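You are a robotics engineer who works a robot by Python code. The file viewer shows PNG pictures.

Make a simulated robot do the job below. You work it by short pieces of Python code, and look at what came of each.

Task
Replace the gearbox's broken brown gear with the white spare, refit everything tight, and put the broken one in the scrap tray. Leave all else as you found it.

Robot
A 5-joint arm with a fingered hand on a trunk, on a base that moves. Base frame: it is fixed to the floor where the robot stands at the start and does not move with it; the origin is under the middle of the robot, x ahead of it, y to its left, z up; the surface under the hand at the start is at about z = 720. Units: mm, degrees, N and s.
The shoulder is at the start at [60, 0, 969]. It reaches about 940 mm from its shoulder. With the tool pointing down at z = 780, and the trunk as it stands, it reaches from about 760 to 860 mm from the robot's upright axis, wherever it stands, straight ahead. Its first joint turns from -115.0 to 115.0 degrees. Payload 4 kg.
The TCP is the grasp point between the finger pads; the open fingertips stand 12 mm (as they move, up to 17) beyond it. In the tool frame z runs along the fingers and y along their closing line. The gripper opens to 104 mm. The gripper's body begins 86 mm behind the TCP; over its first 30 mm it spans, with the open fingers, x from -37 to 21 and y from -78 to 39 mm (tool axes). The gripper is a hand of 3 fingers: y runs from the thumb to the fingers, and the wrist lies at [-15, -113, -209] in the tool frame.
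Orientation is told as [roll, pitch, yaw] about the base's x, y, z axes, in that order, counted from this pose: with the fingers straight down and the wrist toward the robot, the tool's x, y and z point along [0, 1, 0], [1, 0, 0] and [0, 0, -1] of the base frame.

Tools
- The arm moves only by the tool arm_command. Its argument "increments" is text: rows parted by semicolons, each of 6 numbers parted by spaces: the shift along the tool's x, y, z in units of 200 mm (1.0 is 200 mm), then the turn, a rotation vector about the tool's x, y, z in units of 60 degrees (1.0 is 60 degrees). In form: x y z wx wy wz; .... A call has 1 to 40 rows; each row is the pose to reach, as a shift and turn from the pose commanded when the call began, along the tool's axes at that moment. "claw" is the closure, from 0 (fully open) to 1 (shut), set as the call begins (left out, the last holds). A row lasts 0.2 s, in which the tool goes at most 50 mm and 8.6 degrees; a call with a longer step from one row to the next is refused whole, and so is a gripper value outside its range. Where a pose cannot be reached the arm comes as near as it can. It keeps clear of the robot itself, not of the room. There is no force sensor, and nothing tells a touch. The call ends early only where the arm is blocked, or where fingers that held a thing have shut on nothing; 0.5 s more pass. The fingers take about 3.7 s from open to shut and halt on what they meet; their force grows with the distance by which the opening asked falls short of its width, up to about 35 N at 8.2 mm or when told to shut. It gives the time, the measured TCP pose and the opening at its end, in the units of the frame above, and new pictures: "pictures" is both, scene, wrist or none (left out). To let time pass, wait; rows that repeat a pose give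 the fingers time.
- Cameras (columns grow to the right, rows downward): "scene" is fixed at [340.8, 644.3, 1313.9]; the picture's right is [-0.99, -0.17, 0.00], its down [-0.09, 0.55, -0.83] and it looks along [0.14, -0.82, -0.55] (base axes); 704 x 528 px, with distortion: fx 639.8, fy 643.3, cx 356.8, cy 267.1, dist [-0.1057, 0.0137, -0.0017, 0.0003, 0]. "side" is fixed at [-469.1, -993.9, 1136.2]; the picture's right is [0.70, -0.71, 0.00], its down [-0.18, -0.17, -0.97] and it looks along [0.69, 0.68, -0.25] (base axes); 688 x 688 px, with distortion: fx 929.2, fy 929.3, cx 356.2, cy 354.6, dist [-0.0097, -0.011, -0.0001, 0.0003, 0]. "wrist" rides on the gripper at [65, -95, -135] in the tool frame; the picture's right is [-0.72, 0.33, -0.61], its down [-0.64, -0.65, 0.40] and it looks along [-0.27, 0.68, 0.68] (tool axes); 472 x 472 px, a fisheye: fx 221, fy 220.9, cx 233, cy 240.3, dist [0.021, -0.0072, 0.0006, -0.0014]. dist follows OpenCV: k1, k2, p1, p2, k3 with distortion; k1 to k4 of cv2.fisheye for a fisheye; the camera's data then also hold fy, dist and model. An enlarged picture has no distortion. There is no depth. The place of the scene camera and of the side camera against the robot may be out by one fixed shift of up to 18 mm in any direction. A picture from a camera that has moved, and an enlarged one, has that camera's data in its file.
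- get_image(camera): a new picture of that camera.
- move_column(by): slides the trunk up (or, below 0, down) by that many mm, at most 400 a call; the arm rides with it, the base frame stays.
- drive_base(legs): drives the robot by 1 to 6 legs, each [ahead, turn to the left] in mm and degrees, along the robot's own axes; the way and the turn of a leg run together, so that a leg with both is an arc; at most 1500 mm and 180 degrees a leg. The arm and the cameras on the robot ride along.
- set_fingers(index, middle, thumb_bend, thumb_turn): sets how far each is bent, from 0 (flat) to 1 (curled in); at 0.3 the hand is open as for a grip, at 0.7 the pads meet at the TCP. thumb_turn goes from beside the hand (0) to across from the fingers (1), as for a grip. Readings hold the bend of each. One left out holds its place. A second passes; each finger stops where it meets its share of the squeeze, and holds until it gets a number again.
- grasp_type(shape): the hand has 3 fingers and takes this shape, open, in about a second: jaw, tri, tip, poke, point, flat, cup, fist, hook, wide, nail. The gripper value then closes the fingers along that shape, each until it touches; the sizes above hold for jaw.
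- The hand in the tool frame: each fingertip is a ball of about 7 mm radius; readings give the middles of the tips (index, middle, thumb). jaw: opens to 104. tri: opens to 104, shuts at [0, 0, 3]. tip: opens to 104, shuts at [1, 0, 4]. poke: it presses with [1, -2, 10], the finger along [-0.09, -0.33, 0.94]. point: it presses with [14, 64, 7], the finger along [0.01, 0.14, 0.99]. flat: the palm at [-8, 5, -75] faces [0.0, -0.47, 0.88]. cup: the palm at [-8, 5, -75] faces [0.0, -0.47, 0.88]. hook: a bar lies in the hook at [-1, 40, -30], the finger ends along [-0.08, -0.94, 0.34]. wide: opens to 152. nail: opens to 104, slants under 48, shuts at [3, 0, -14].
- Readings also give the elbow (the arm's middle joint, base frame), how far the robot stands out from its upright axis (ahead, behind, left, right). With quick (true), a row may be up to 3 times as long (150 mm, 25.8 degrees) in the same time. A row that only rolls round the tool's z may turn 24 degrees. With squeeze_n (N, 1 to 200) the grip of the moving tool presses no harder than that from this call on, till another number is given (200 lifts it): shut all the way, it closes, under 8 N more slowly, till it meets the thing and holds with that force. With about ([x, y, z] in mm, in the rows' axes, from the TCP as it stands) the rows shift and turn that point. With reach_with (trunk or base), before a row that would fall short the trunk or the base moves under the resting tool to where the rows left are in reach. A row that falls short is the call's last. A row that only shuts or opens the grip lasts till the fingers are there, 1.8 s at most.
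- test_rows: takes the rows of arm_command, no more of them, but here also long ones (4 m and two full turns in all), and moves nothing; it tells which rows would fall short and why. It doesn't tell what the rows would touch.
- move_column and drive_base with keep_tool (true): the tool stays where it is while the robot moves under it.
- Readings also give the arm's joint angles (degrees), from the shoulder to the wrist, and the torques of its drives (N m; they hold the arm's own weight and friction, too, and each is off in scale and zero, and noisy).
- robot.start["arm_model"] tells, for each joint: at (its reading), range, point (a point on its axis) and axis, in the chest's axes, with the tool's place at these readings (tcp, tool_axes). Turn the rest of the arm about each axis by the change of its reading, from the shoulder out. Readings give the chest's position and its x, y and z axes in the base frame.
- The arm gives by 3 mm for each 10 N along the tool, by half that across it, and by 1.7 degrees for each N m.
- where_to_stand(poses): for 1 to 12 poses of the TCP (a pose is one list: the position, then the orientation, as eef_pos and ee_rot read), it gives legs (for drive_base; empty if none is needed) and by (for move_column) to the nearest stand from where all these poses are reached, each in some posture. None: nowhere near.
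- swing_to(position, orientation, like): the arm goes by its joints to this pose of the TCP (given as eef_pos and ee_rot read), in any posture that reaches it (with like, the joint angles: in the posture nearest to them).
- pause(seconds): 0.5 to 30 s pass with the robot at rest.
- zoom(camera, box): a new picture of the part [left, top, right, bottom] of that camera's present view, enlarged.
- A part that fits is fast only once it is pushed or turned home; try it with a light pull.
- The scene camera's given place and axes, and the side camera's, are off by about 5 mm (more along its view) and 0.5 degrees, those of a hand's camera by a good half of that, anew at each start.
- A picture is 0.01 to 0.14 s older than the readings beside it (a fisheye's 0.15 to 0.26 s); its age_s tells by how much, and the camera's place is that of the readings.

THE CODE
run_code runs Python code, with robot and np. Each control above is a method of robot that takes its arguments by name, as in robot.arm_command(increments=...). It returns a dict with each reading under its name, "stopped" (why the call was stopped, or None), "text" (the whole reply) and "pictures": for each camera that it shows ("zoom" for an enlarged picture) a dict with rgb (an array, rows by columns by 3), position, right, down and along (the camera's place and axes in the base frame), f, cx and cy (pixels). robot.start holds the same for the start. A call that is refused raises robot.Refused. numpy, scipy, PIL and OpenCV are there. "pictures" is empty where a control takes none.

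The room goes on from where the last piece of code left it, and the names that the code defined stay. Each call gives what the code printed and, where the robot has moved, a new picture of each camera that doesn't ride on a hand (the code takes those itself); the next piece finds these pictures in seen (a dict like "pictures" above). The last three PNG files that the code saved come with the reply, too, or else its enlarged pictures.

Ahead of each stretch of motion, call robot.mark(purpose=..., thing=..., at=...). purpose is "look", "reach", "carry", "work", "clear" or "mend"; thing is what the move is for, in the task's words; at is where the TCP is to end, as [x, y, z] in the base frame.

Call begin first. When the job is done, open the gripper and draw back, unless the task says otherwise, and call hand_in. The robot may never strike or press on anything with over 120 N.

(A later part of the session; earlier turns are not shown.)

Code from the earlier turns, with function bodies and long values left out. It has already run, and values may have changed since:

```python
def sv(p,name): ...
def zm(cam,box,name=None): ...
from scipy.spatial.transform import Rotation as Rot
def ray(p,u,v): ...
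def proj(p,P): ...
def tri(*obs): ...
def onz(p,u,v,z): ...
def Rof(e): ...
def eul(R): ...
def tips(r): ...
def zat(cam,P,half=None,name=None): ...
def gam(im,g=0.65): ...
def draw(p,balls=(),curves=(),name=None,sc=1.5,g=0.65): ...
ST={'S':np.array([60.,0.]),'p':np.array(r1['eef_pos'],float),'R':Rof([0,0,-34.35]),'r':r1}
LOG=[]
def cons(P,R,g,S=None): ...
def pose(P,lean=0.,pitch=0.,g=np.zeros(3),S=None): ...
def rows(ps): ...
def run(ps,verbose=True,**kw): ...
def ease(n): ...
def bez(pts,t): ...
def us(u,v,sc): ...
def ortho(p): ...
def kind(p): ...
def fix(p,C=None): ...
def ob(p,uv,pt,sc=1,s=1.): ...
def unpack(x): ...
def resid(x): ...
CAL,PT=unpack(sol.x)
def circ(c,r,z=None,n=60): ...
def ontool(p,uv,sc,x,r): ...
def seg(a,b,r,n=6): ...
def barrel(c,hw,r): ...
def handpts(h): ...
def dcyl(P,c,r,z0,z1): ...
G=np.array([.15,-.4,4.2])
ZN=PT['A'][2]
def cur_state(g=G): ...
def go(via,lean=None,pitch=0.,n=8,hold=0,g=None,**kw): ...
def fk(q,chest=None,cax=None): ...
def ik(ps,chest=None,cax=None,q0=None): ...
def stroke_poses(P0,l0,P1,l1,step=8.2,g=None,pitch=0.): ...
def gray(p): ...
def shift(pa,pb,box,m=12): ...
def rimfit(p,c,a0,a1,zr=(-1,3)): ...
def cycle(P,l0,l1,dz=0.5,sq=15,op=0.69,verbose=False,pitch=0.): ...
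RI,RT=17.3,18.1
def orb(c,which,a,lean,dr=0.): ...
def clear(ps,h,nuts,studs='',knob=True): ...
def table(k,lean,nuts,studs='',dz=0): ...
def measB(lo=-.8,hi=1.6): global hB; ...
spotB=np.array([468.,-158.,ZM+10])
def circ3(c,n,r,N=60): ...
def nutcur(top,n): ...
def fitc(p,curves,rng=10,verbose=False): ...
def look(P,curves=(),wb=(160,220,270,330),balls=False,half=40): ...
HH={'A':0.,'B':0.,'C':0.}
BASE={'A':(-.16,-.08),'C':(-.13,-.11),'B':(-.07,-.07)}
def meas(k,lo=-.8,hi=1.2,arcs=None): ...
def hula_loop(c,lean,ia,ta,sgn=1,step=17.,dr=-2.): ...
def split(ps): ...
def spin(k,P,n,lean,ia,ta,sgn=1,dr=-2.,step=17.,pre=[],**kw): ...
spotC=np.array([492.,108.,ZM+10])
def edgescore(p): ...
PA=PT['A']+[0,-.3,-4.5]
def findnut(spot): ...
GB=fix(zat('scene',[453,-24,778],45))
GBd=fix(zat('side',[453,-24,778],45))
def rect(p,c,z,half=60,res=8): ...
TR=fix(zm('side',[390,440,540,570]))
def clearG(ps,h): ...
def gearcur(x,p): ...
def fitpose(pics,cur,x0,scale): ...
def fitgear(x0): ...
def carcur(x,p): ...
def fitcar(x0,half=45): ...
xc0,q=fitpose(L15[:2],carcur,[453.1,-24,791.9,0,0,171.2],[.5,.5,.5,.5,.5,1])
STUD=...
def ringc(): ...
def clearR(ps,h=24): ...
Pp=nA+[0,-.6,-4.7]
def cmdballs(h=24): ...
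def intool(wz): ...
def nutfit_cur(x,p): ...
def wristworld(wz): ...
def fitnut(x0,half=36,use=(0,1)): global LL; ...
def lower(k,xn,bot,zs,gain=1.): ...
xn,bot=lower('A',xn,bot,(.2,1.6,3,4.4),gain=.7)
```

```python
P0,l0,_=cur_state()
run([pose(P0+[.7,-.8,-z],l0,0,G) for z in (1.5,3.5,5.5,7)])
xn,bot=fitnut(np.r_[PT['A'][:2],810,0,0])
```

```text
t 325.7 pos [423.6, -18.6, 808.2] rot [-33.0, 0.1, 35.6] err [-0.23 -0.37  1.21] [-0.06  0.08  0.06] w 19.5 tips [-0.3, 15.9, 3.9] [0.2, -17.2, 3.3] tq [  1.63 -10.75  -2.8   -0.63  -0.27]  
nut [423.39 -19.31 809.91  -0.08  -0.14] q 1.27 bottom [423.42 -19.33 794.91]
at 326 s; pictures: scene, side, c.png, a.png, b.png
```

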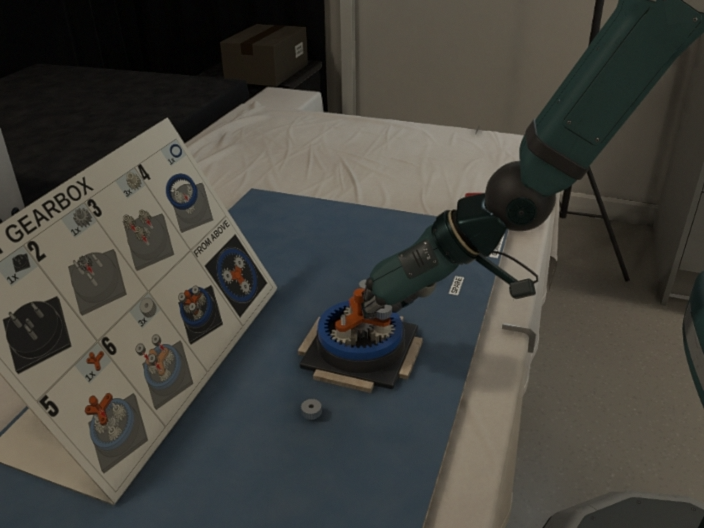

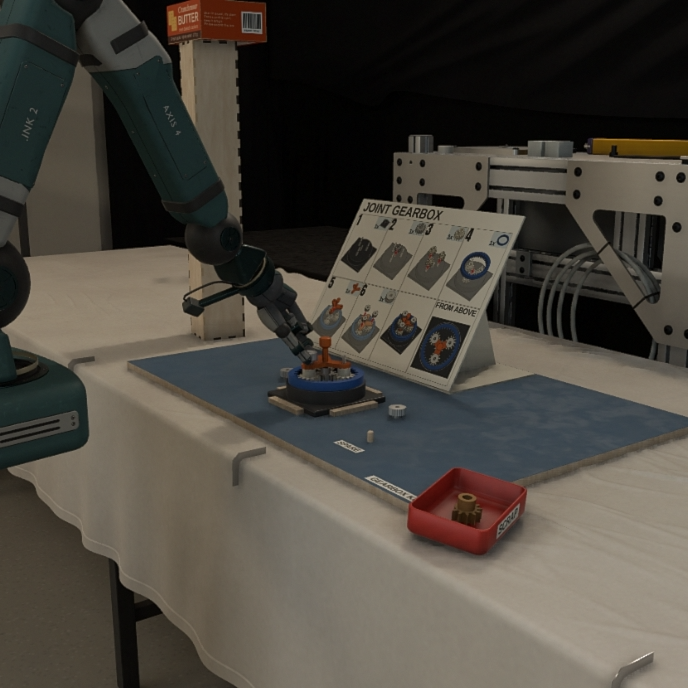

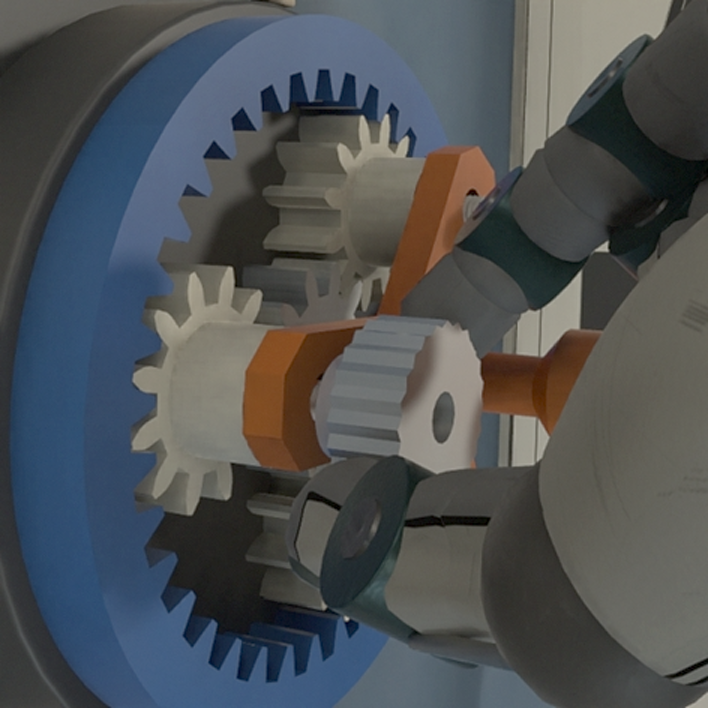

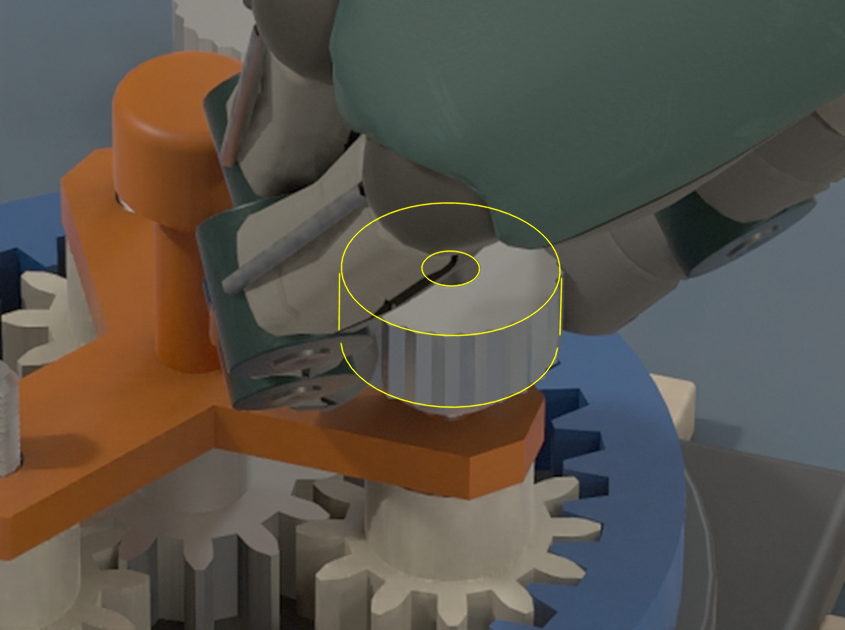

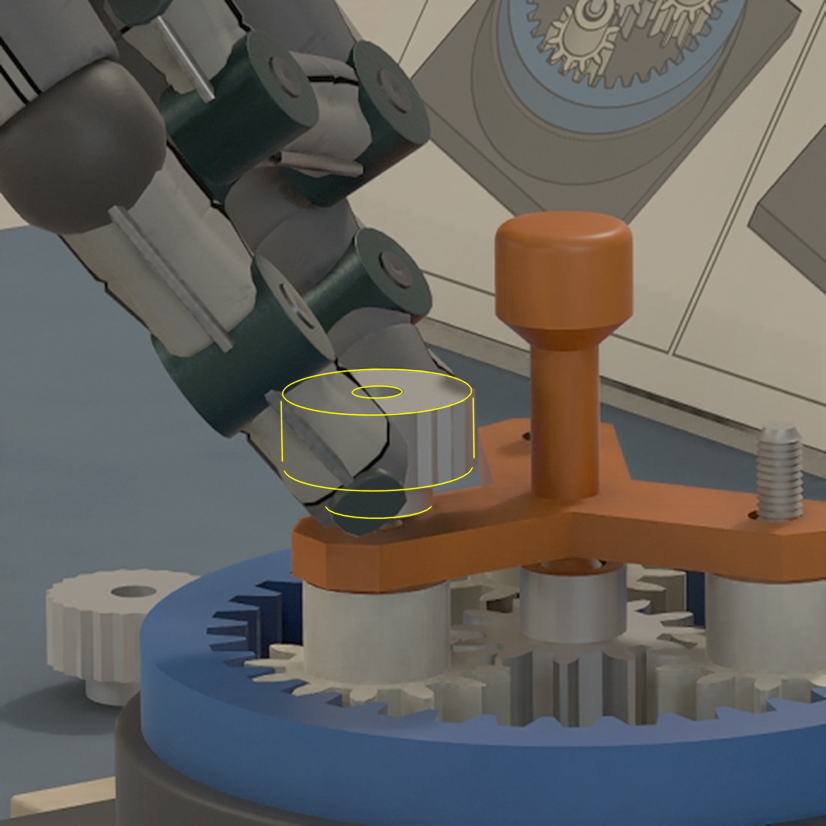

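```python
robot.mark(purpose='work',thing='gearbox nut (near)',at=pose(PA,-22,0,G)[0].tolist())
P0,l0,_=cur_state()
run(stroke_poses(P0,l0,P0,-20,step=7))
HH['A']=3.0;BASE['A']=(-.1,-.1);meas('A')
PA=PT['A']+[0,0,-4.7]
spin('A',PA,1,-26,(-2,100),(0,100),sgn=-1,dr=-3,step=17.5,pre=[(ST['p'],ST['R'])],claw=.69)
L26=look(PT['A'])
```

```text
t 326.7 pos [424.6, -19.1, 808.3] rot [-19.8, 0.1, 22.6] err [-0.03 -0.23  0.91] [ 0.15  0.17 -0.18] w 19.0 tips [-0.3, 15.9, 3.9] [-0.1, -17.5, 2.6] tq [  0.24 -10.37  -3.56  -0.83  -0.24]  
A [ 2.96 10.8   0.25  0.03] [3.01 3.7  0.26 0.02] hole dx 0.2 h 3.09 (1.54) => h 3.09 dh 0.09
t 332.0 pos [420.0, -21.0, 811.0] rot [-25.7, 0.0, 28.6] err [-1.33  0.52  1.33] [ 0.26  0.14 -0.25] w 36.0 tips [-0.4, 23.7, 3.8] [-0.1, -23.2, 3.2] tq [  0.24 -11.68  -3.57  -0.64  -0.15]  
A [3.02 6.4  0.24 0.05] [ 3.06 12.3   0.25  0.04] hole dx -1.2 h 3.20 (1.49) => h 3.14 dh 0.05
at 332 s; pictures: scene, side, a.png, b.png, c.png
```

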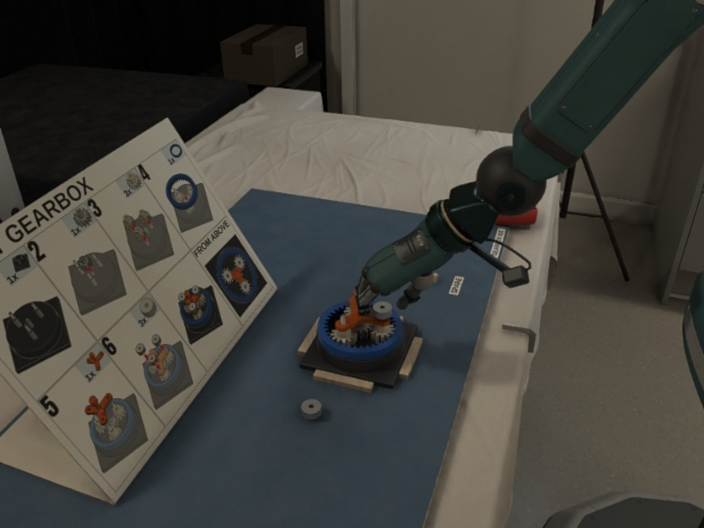

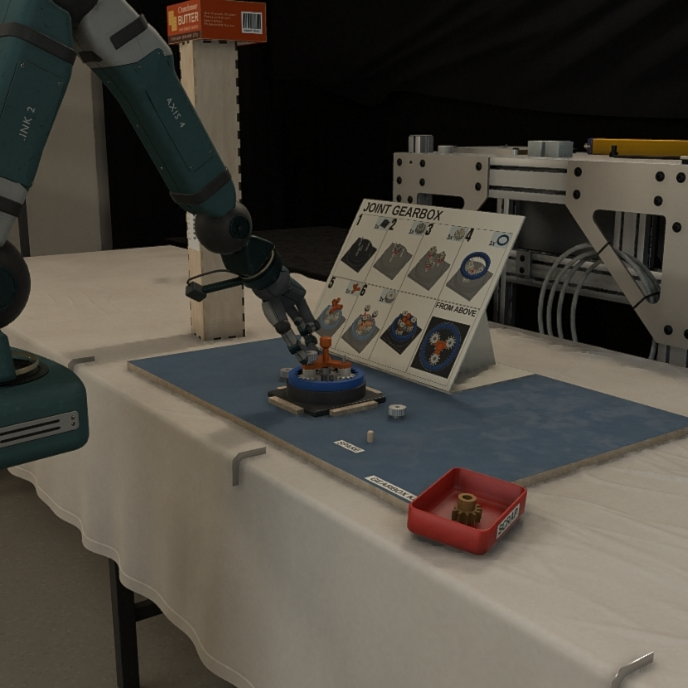

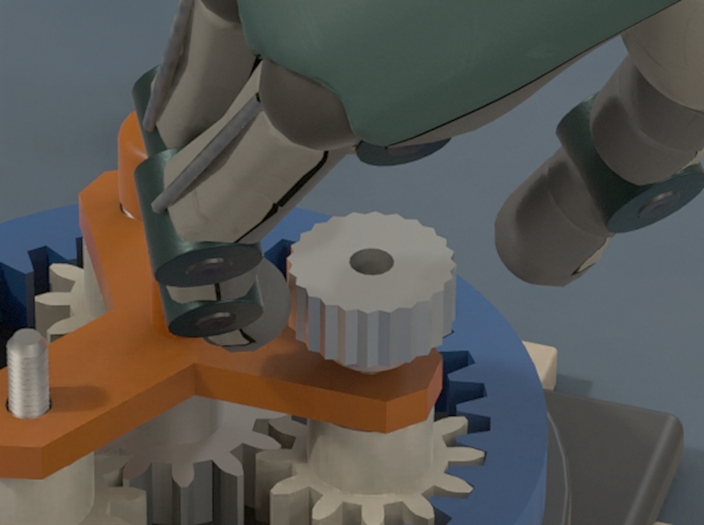

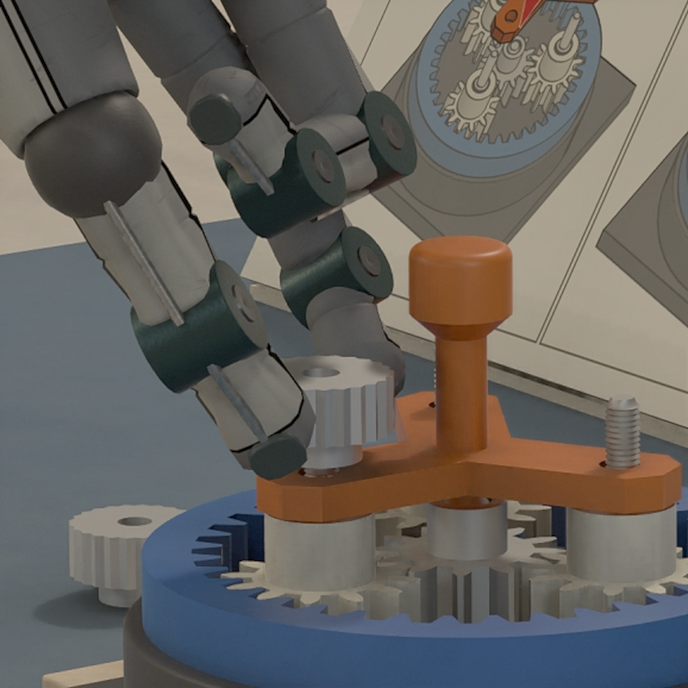

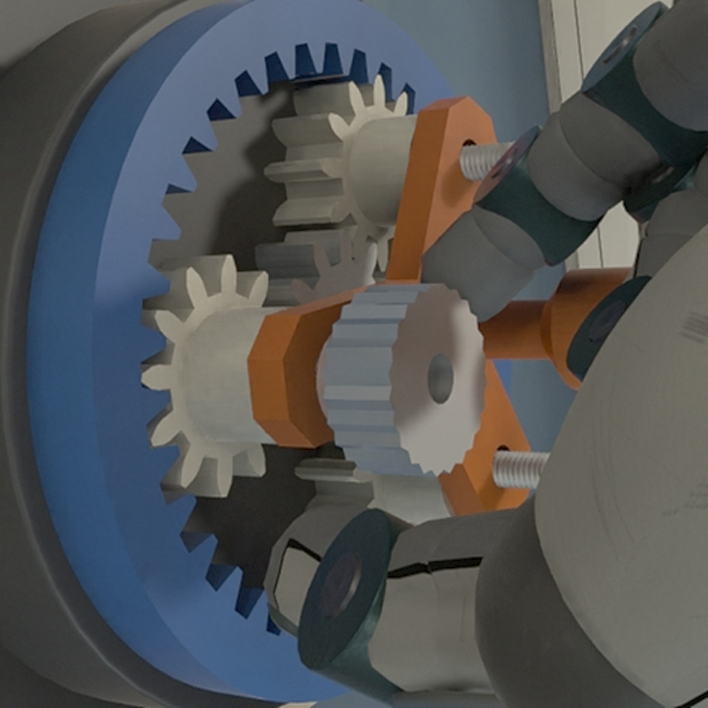

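```python
def spin(k,P,n,lean,ia,ta,sgn=1,dr=-2.,step=17.,pre=[],down=0.,**kw):
    ps=list(pre)
    for j in range(n):
        I,T=hula_loop(P+[0,0,max(0,HH[k]+sgn*.4*j)+.2*sgn],lean,ia,ta,sgn,step,dr)
        if down: I,T=[[(p+[0,0,down*z],R) for (p,R),z in zip(A,np.linspace(.5,-.5,len(A)))] for A in (I,T)]
        first_i=(sgn>0)==(abs(ia[0])<abs(ia[1]))
        ps+=(I+T) if first_i else (T+I)
    r=run(split(ps),**kw)
    if r['stopped']: raise RuntimeError(r['stopped'])
    return meas(k,*((-.5,.5*n+.7) if sgn>0 else (-.5*n-.7,.7)))
for i in range(3):
    dh=spin('A',PA,1,-26,(-2,100),(0,100),sgn=-1,dr=-3,step=17.5,down=1.5)
    if dh<-.15: break
L26=look(PT['A'])
```

```text
t 336.3 pos [420.4, -22.0, 809.7] rot [-25.7, -0.1, 28.6] err [-0.93 -0.48  1.23] [ 0.31  0.06 -0.25] w 31.7 tips [-0.4, 23.7, 3.8] [-0.1, -23.2, 3.2] tq [ -0.01 -10.63  -3.67  -0.76  -0.13]  
A [ 2.92 12.8   0.24  0.04] [2.96 3.3  0.26 0.05] hole dx -1.4 h 3.09 (1.48) => h 3.04 dh -0.11
t 340.6 pos [419.8, -20.2, 808.5] rot [-25.6, 0.1, 28.7] err [-1.53  1.32  0.14] [ 0.3   0.28 -0.15] w 30.1 tips [0.4, 23.2, 3.8] [-0.6, -23.4, 2.7] tq [  0.86 -12.04  -3.48  -0.52  -0.23]  
A [2.69 3.4  0.25 0.06] [2.73 8.6  0.25 0.05] hole dx -1.6 h 2.87 (1.47) => h 2.81 dh -0.22
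at 341 s; pictures: scene, side, a.png, b.png, c.png
```

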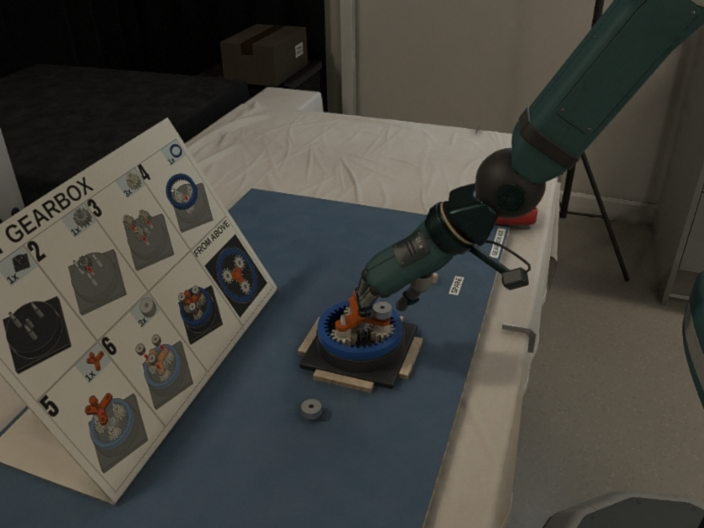

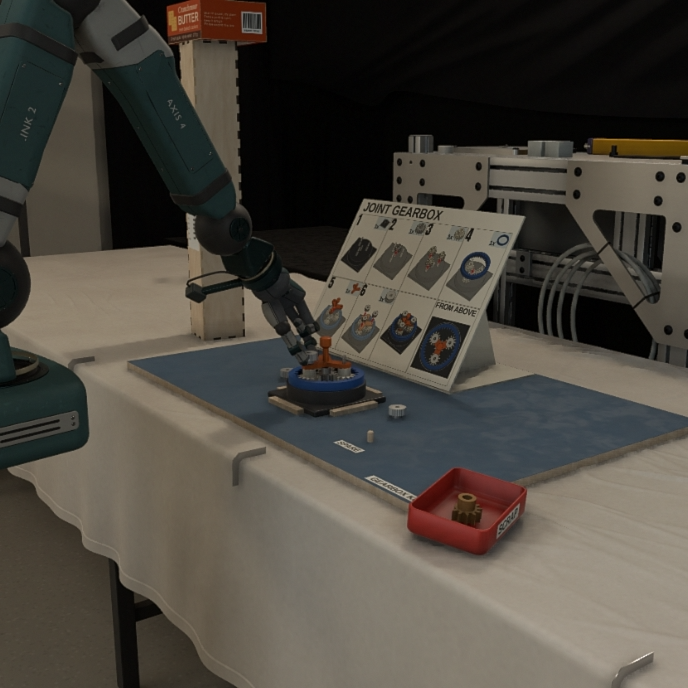

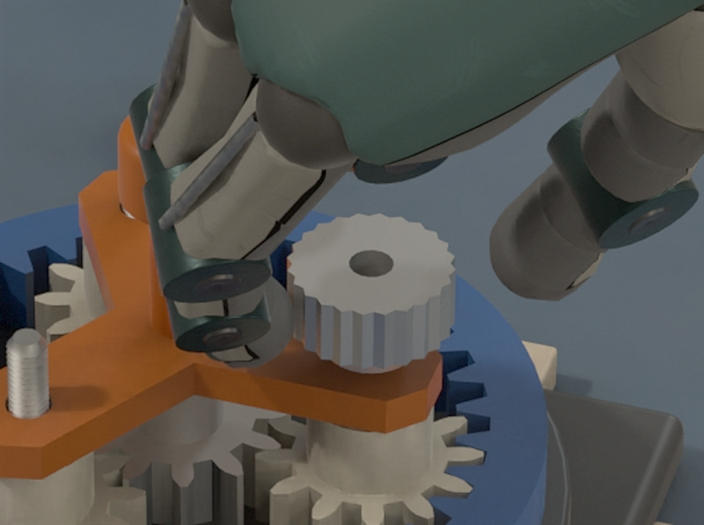

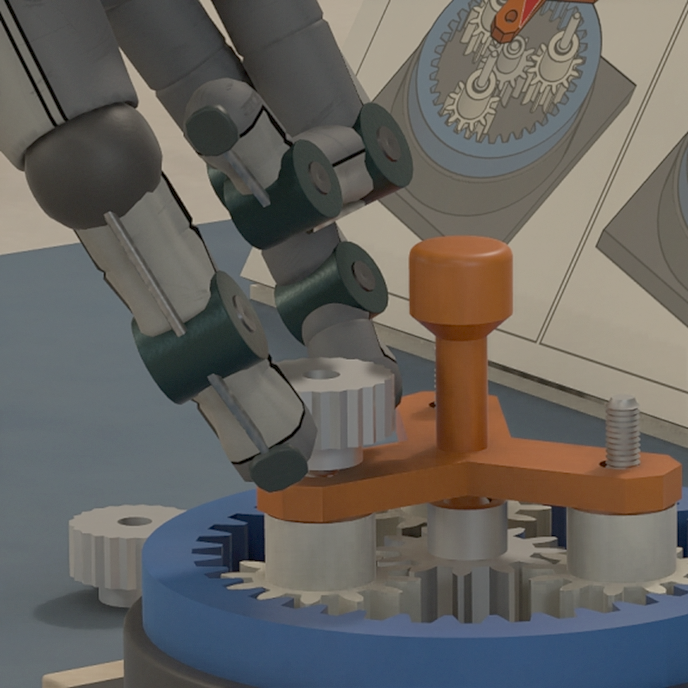

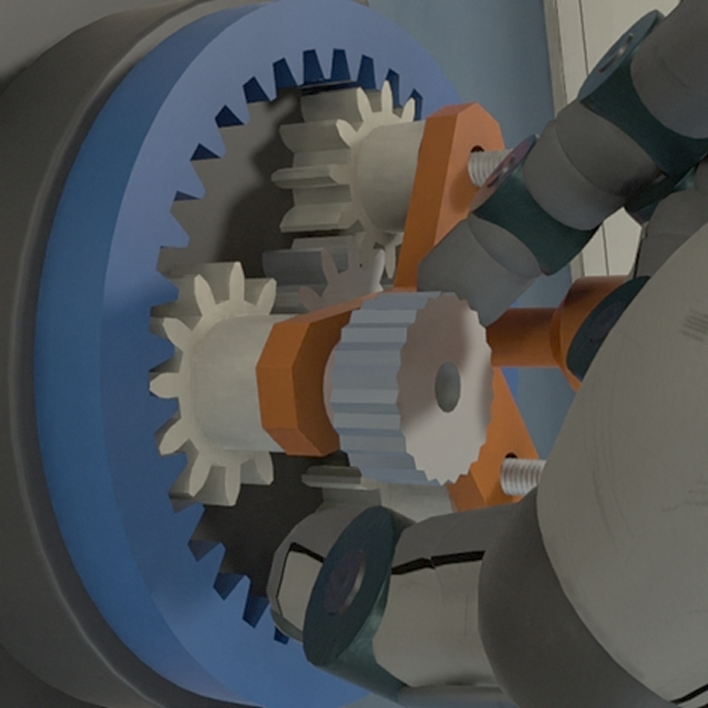

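```python
def hula_loop(c,lean,ia,ta,sgn=1,step=17.,dr=-2.):
    y=eul(pose(c,lean,0,G)[1])[2]
    def arc(w,r0,r1):
        A=(lambda r:y+r) if w=='i' else (lambda r:y+180-r)
        n=int(np.ceil(abs(r1-r0)/step));e=6*np.sign(r1-r0);out=lambda r:3.5+6*min(1,abs(r)/80)**2
        return [orb(c,w,A(r0-e),lean,out(r0))]+[orb(c,w,A(a),lean,dr) for a in np.linspace(r0,r1,n+1)]+[orb(c,w,A(r1+e),lean,out(r1))]
    I=[ia[0],ia[1]];T=[ta[1],ta[0]]
    if sgn<0: I=I[::-1];T=T[::-1]
    return arc('i',*I),arc('t',*T)
PA=PT['A']+[.25,-.3,-4.7]
spin('A',PA,1,-26,(-2,100),(0,100),sgn=-1,dr=-4,step=17.5)
spin('A',PA,1,-26,(-2,100),(0,100),sgn=-1,dr=-4,step=17.5)
L26=look(PT['A'])
```

```text
t 344.9 pos [421.0, -22.7, 809.0] rot [-25.5, 0.3, 28.6] err [-0.58 -0.89  0.11] [ 0.29  0.5  -0.21] w 53.8 tips [-4.1, 44.1, 3.1] [-0.8, -23.6, 2.9] tq [ -0.76 -13.9   -3.28  -0.71  -0.16]  
A [2.78 3.3  0.27 0.24] [2.9  2.   0.27 0.18] hole dx -6.1 h 3.07 (1.54) => h 3.07 dh 0.26
t 349.5 pos [420.1, -22.5, 809.0] rot [-25.5, 0.0, 28.4] err [-1.48 -0.69 -0.15] [ 0.44  0.24 -0.41] w 31.6 tips [-0.8, 26.3, 3.6] [-0.8, -23.6, 2.9] tq [ -0.41 -11.32  -3.7   -0.63  -0.17]  
A [2.44 8.3  0.21 0.22] [2.56 6.6  0.23 0.23] hole dx -6.4 h 2.72 (1.48) => h 2.72 dh -0.35
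at 350 s; pictures: scene, side, a.png, b.png, c.png
```

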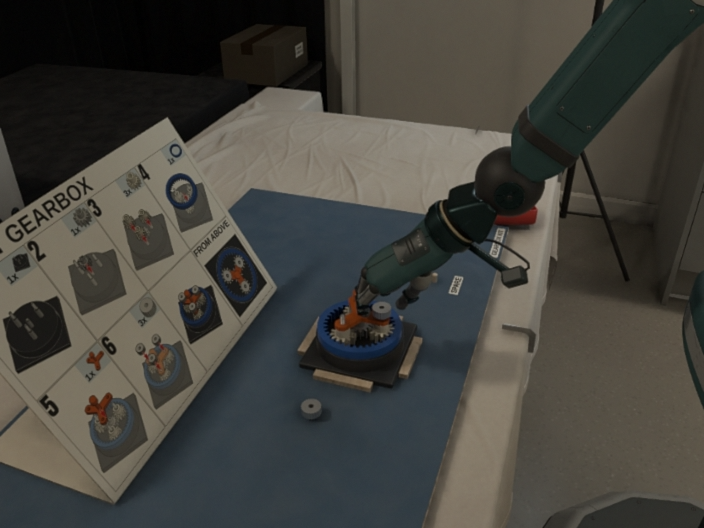

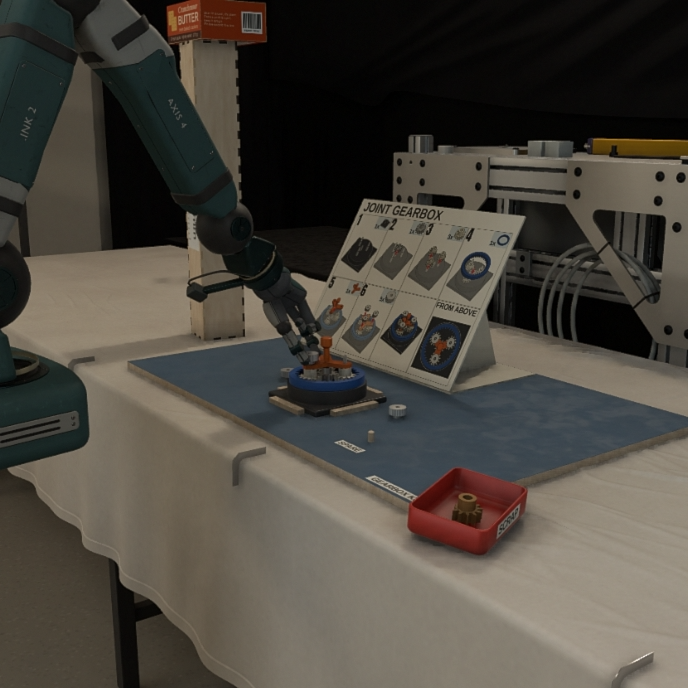

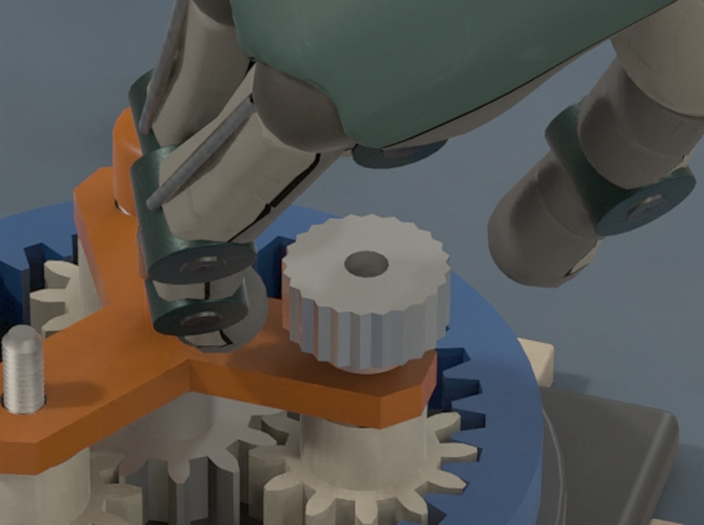

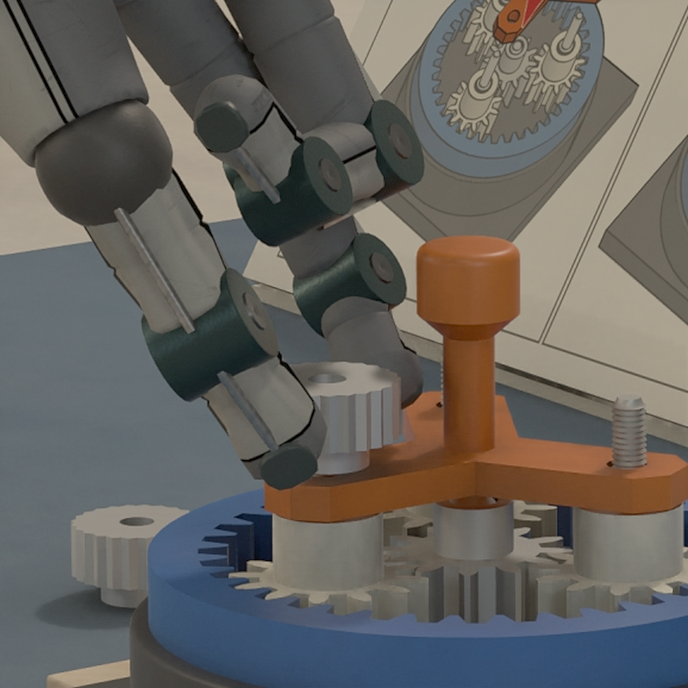

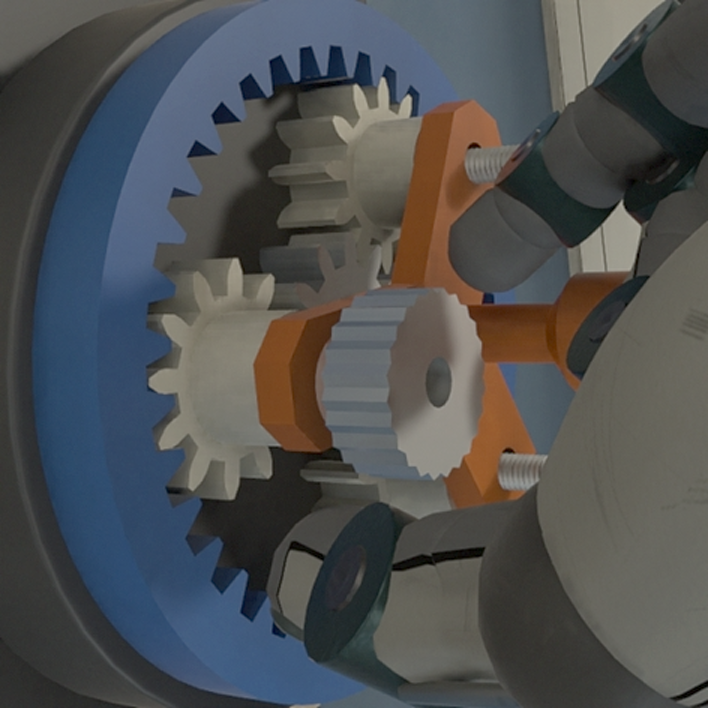

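```python
def studcur(x,p):
    top=np.array(x[:3]);v=p['position']-top;v[2]=0;v/=np.linalg.norm(v);w=np.cross([0,0,1],v)
    return [circ(top,1.9,n=16)]+[top+s*2.9*w-np.linspace(2,10.5,16)[:,None]*np.array([0,0,1.]) for s in (-1,1)]
REF=(GB,GBd)
def baseshift(verbose=True):
    s=fix(zat('scene',[453,-24,778],45));d=fix(zat('side',[453,-24,778],45));out={}
    for k,a,b in (('C',GB,s),('B',GBd,d)):
        u,v=proj(a,[STUD[k][0],STUD[k][1],800])[0].astype(int);out[k]=shift(a,b,(u-22,v-28,u+22,v+22),12)
    print(out);return s,d
s,d=baseshift()
xn,bot=fitnut(np.r_[PT['A'][:2]+[1,-.6],809.2,0,0])
xc,q=fitcar(xc0+[1,0,0,0,0,0])
print('studB',proj(d,STUD['B']),'studC',proj(s,STUD['C']));ringc()
findnut(spotB);findnut(spotC)
TR3=fix(zm('side',[390,440,540,570]));print('tray',shift(TR,TR3,(380,400,640,590)))
```

```text
{'C': array([-5.79, -4.68,  0.92]), 'B': array([8.4 , 0.32, 0.8 ])}
nut [424.64 -20.46 808.55  -0.08  -0.47] q 1.68 bottom [424.76 -20.48 793.55]
carrier [454.53 -24.07 791.69  -0.09  -0.45 170.87] q 1.24
studB [[458.57 270.83]] studC [[237.14 233.06]]
ring off [ 2.04 -0.56] 0.68
[ 466.47 -156.05  746.03] 0.44340305215545134
[491.98 107.53 746.03] 1.074506172108638
tray [1.01 0.68 0.92]
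at 350 s; pictures: c.png, a.png, b.png
```

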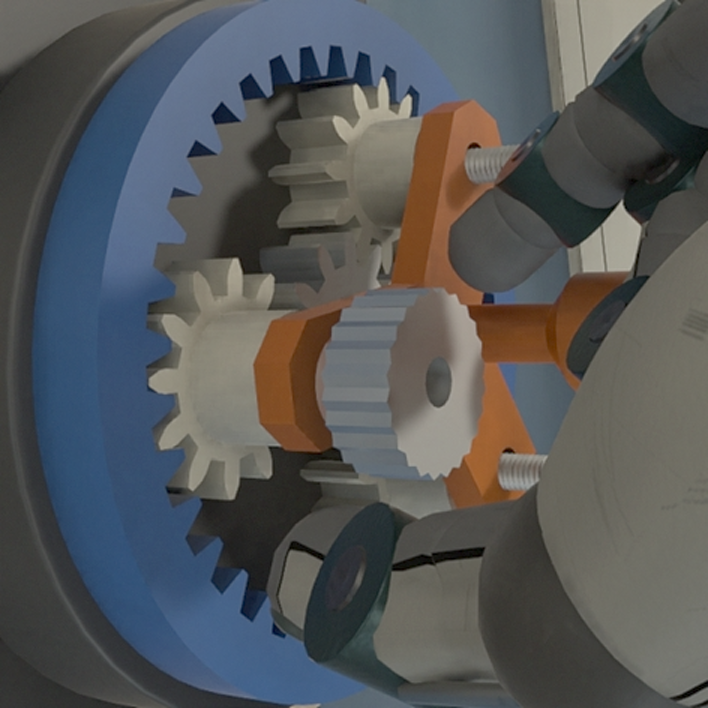

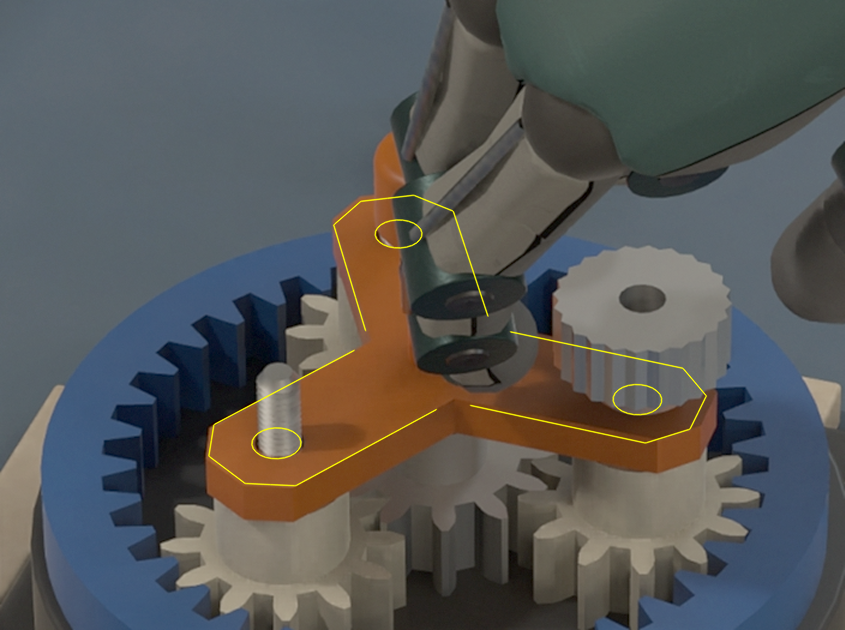

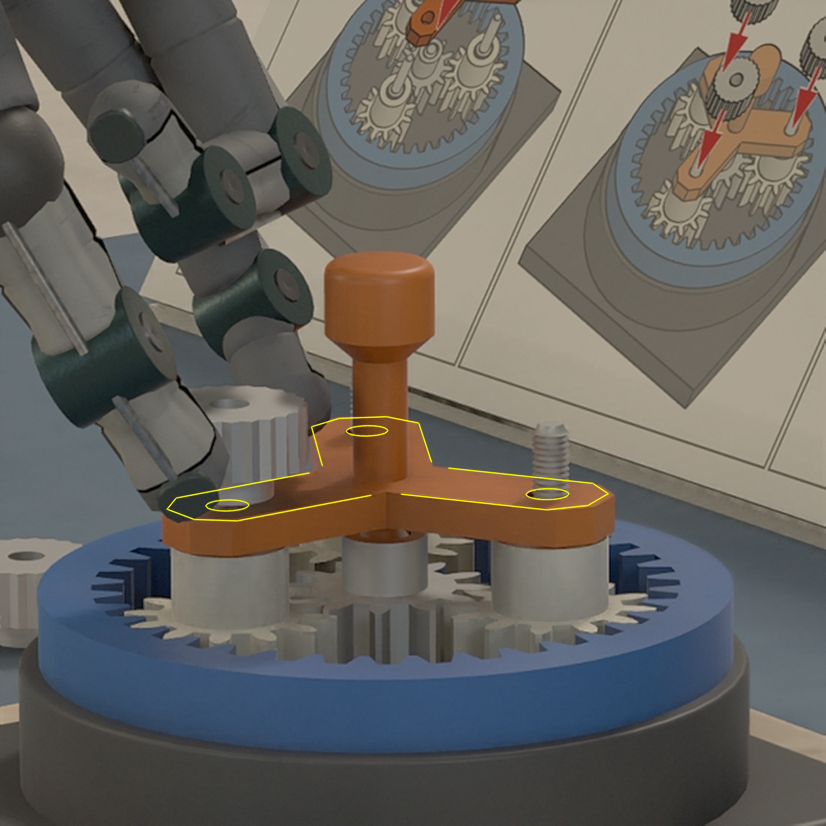

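```python
import inspect
x,b=fitnut([424.64,-20.46,808.55,0,0],half=60)
```

```text
nut [424.65 -20.45 808.57  -0.15  -0.27] q 1.81 bottom [424.72 -20.49 793.57]
at 350 s; pictures: c.png, a.png, b.png
```

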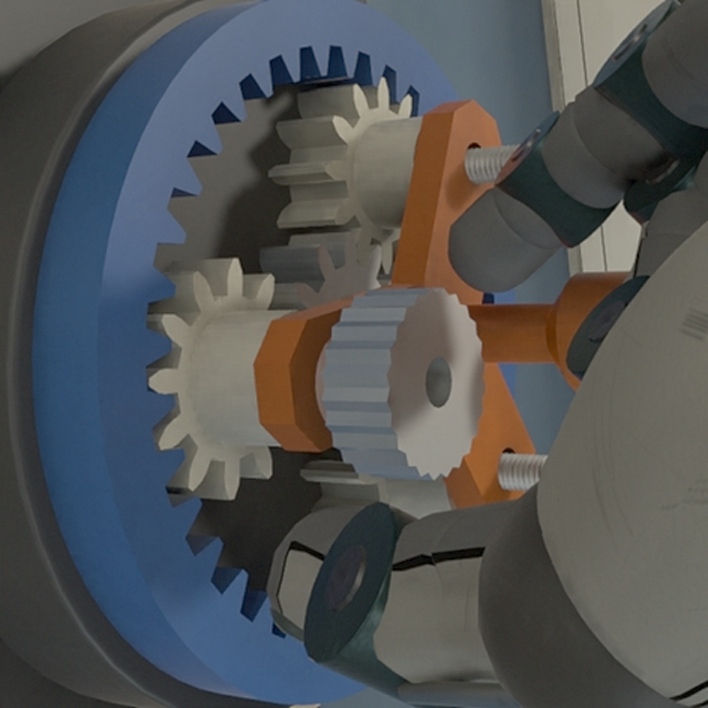

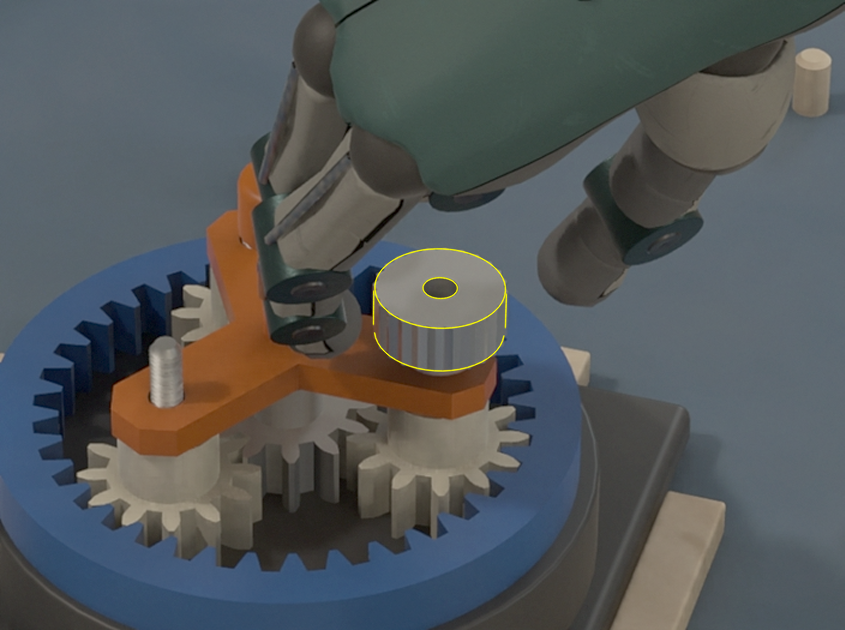

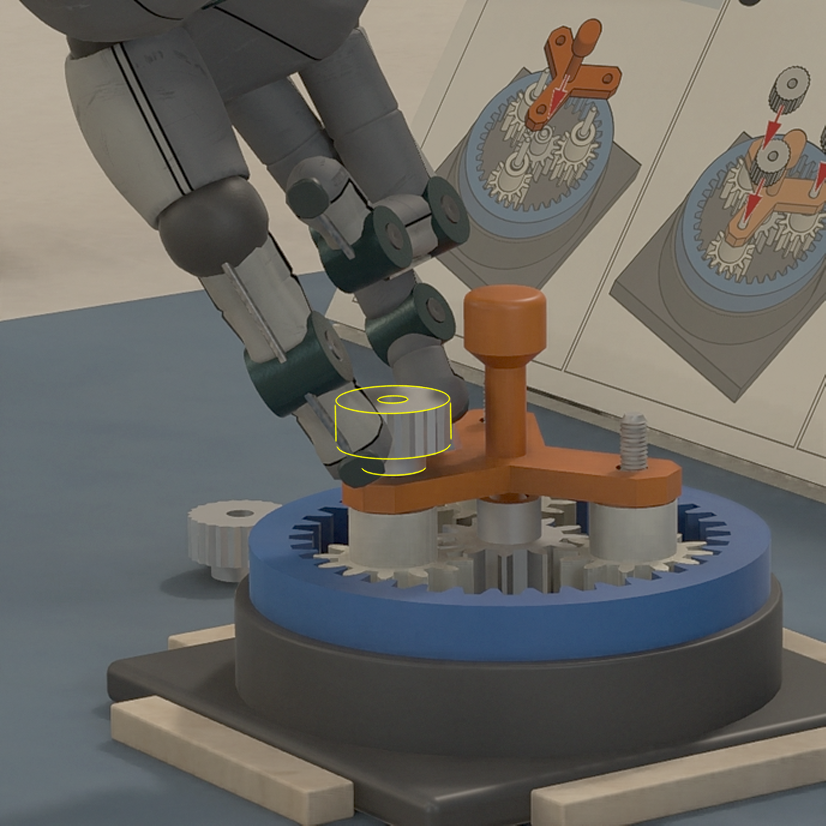

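```python
print(xc0, RI, RT)
xq,q=fitcar(xc0+[1.2,-1.05,0,0,0,0] if isinstance(xc0,np.ndarray) else np.array(xc0)+[1.2,-1.05,0,0,0,0])
PT['A'][:2]=[424.65,-20.45];PT['B'][:2]=[465.0,-53.2];PT['C'][:2]=[472.9,-1.8];PT['K'][:2]=[454.4,-24.4]
HH['A']=1.67
meas('A')
for l in LOG[-8:]: print(l[0],eul(l[1]),l[2],l[3]['eef_pos'],l[3]['fingertips'][0],l[3]['clock'])
```

```text
[453.17 -23.91 791.8    0.12   0.12 171.31] 17.3 18.1
carrier [454.51 -24.16 791.7   -0.11  -0.38 170.92] q 1.23
A [1.68 3.6  0.24 0.04] [ 1.72 12.    0.26  0.03] hole dx 0.8 h 1.78 (1.48) => h 1.80 dh 0.13
[423.13 -17.43 813.99] [-33.     0.    35.63] {} [421.9, -16.6, 814.4] [-0.3, 15.9, 3.9] 324.5
[423.83 -18.23 806.99] [-33.     0.    35.54] {} [423.6, -18.6, 808.2] [-0.3, 15.9, 3.9] 325.7
[424.63 -18.87 807.39] [-20.     0.    22.78] {} [424.6, -19.1, 808.3] [-0.3, 15.9, 3.9] 326.7
[421.33 -21.52 809.67] [-26.     0.    28.85] {'claw': 0.69} [420.0, -21.0, 811.0] [-0.4, 23.7, 3.8] 332.0
[421.33 -21.52 808.47] [-26.     0.    28.85] {} [420.4, -22.0, 809.7] [-0.4, 23.7, 3.8] 336.3
[421.33 -21.52 808.36] [-26.     0.    28.85] {} [419.8, -20.2, 808.5] [0.4, 23.2, 3.8] 340.6
[421.58 -21.81 808.89] [-26.     0.    28.81] {} [421.0, -22.7, 809.0] [-4.1, 44.1, 3.1] 344.9
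[421.58 -21.81 809.15] [-26.     0.    28.81] {} [420.1, -22.5, 809.0] [-0.8, 26.3, 3.6] 349.5
at 350 s; pictures: a.png, b.png
```

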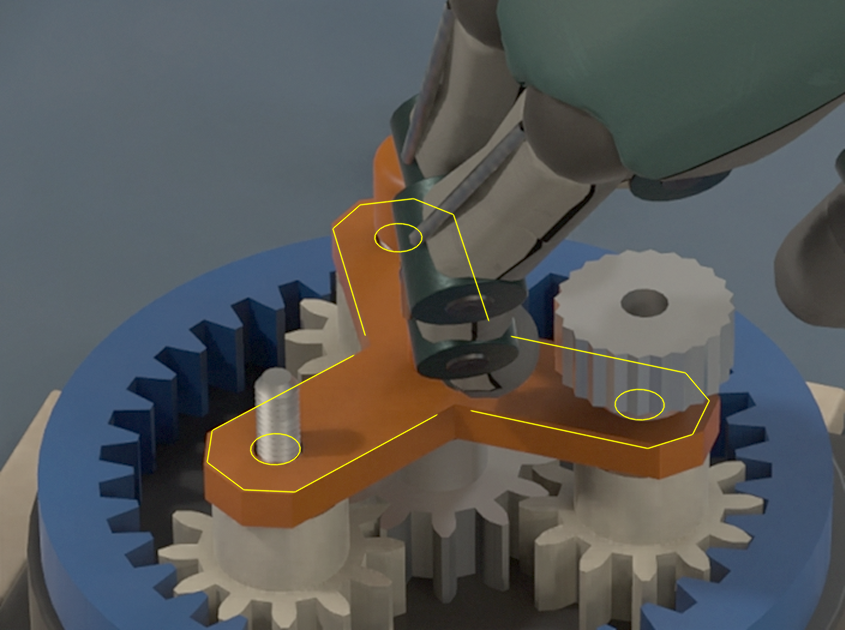

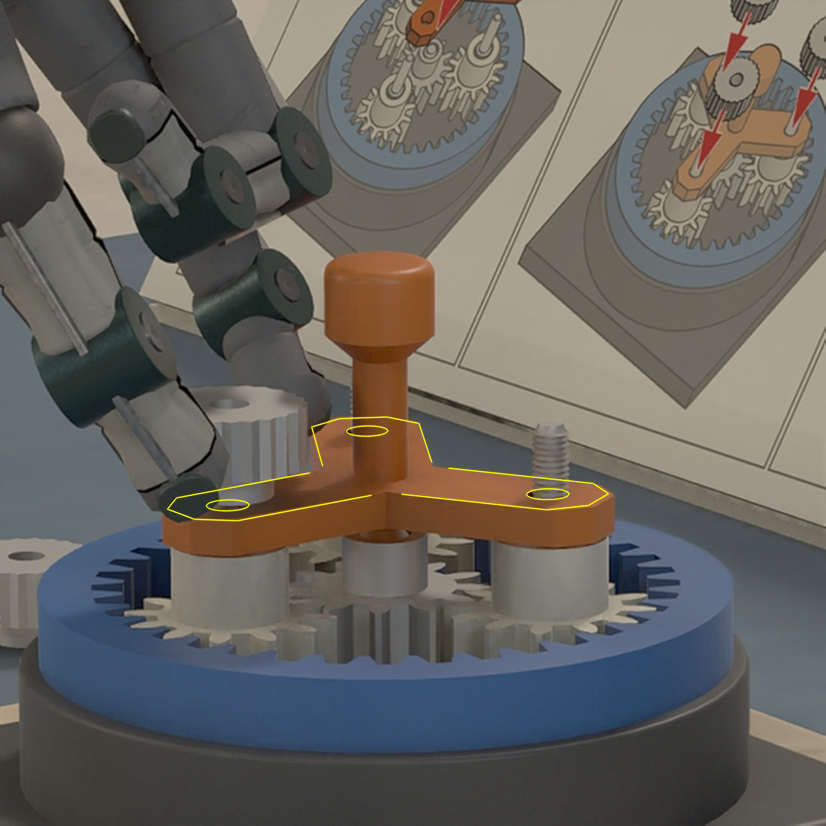

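```python
PT['K'][:2]=[454.5,-24.2]
PA=PT['A']+[.25,-.3,-4.7];HH['A']=1.7;BASE['A']=(0,0)
robot.mark(purpose='work',thing='gearbox nut (near)',at=[424.9,-20.7,806.5])
spin('A',PA,1,-26,(-2,72),(0,100),sgn=-1,dr=-3,step=17.5,squeeze_n=30)
x,b=fitnut([*PT['A'][:2],ZN+HH['A'],0,0])
```

```text
t 353.6 pos [423.4, -24.2, 808.5] rot [-25.8, 0.2, 28.4] err [ 0.62 -1.33  0.72] [ 0.08  0.27 -0.29] w 34.4 tips [-1.4, 21.9, 2.6] [-0.8, -23.6, 2.9] tq [  0.47 -11.04  -3.08  -0.74  -0.14]  
A [ 1.19 12.    0.25  0.03] [1.24 5.4  0.26 0.03] hole dx 0.7 h 1.35 (1.51) => h 1.22 dh -0.48
nut [424.64 -20.48 808.07  -0.2   -0.31] q 1.60 bottom [424.72 -20.54 793.07]
at 354 s; pictures: scene, side, c.png, a.png, b.png
```

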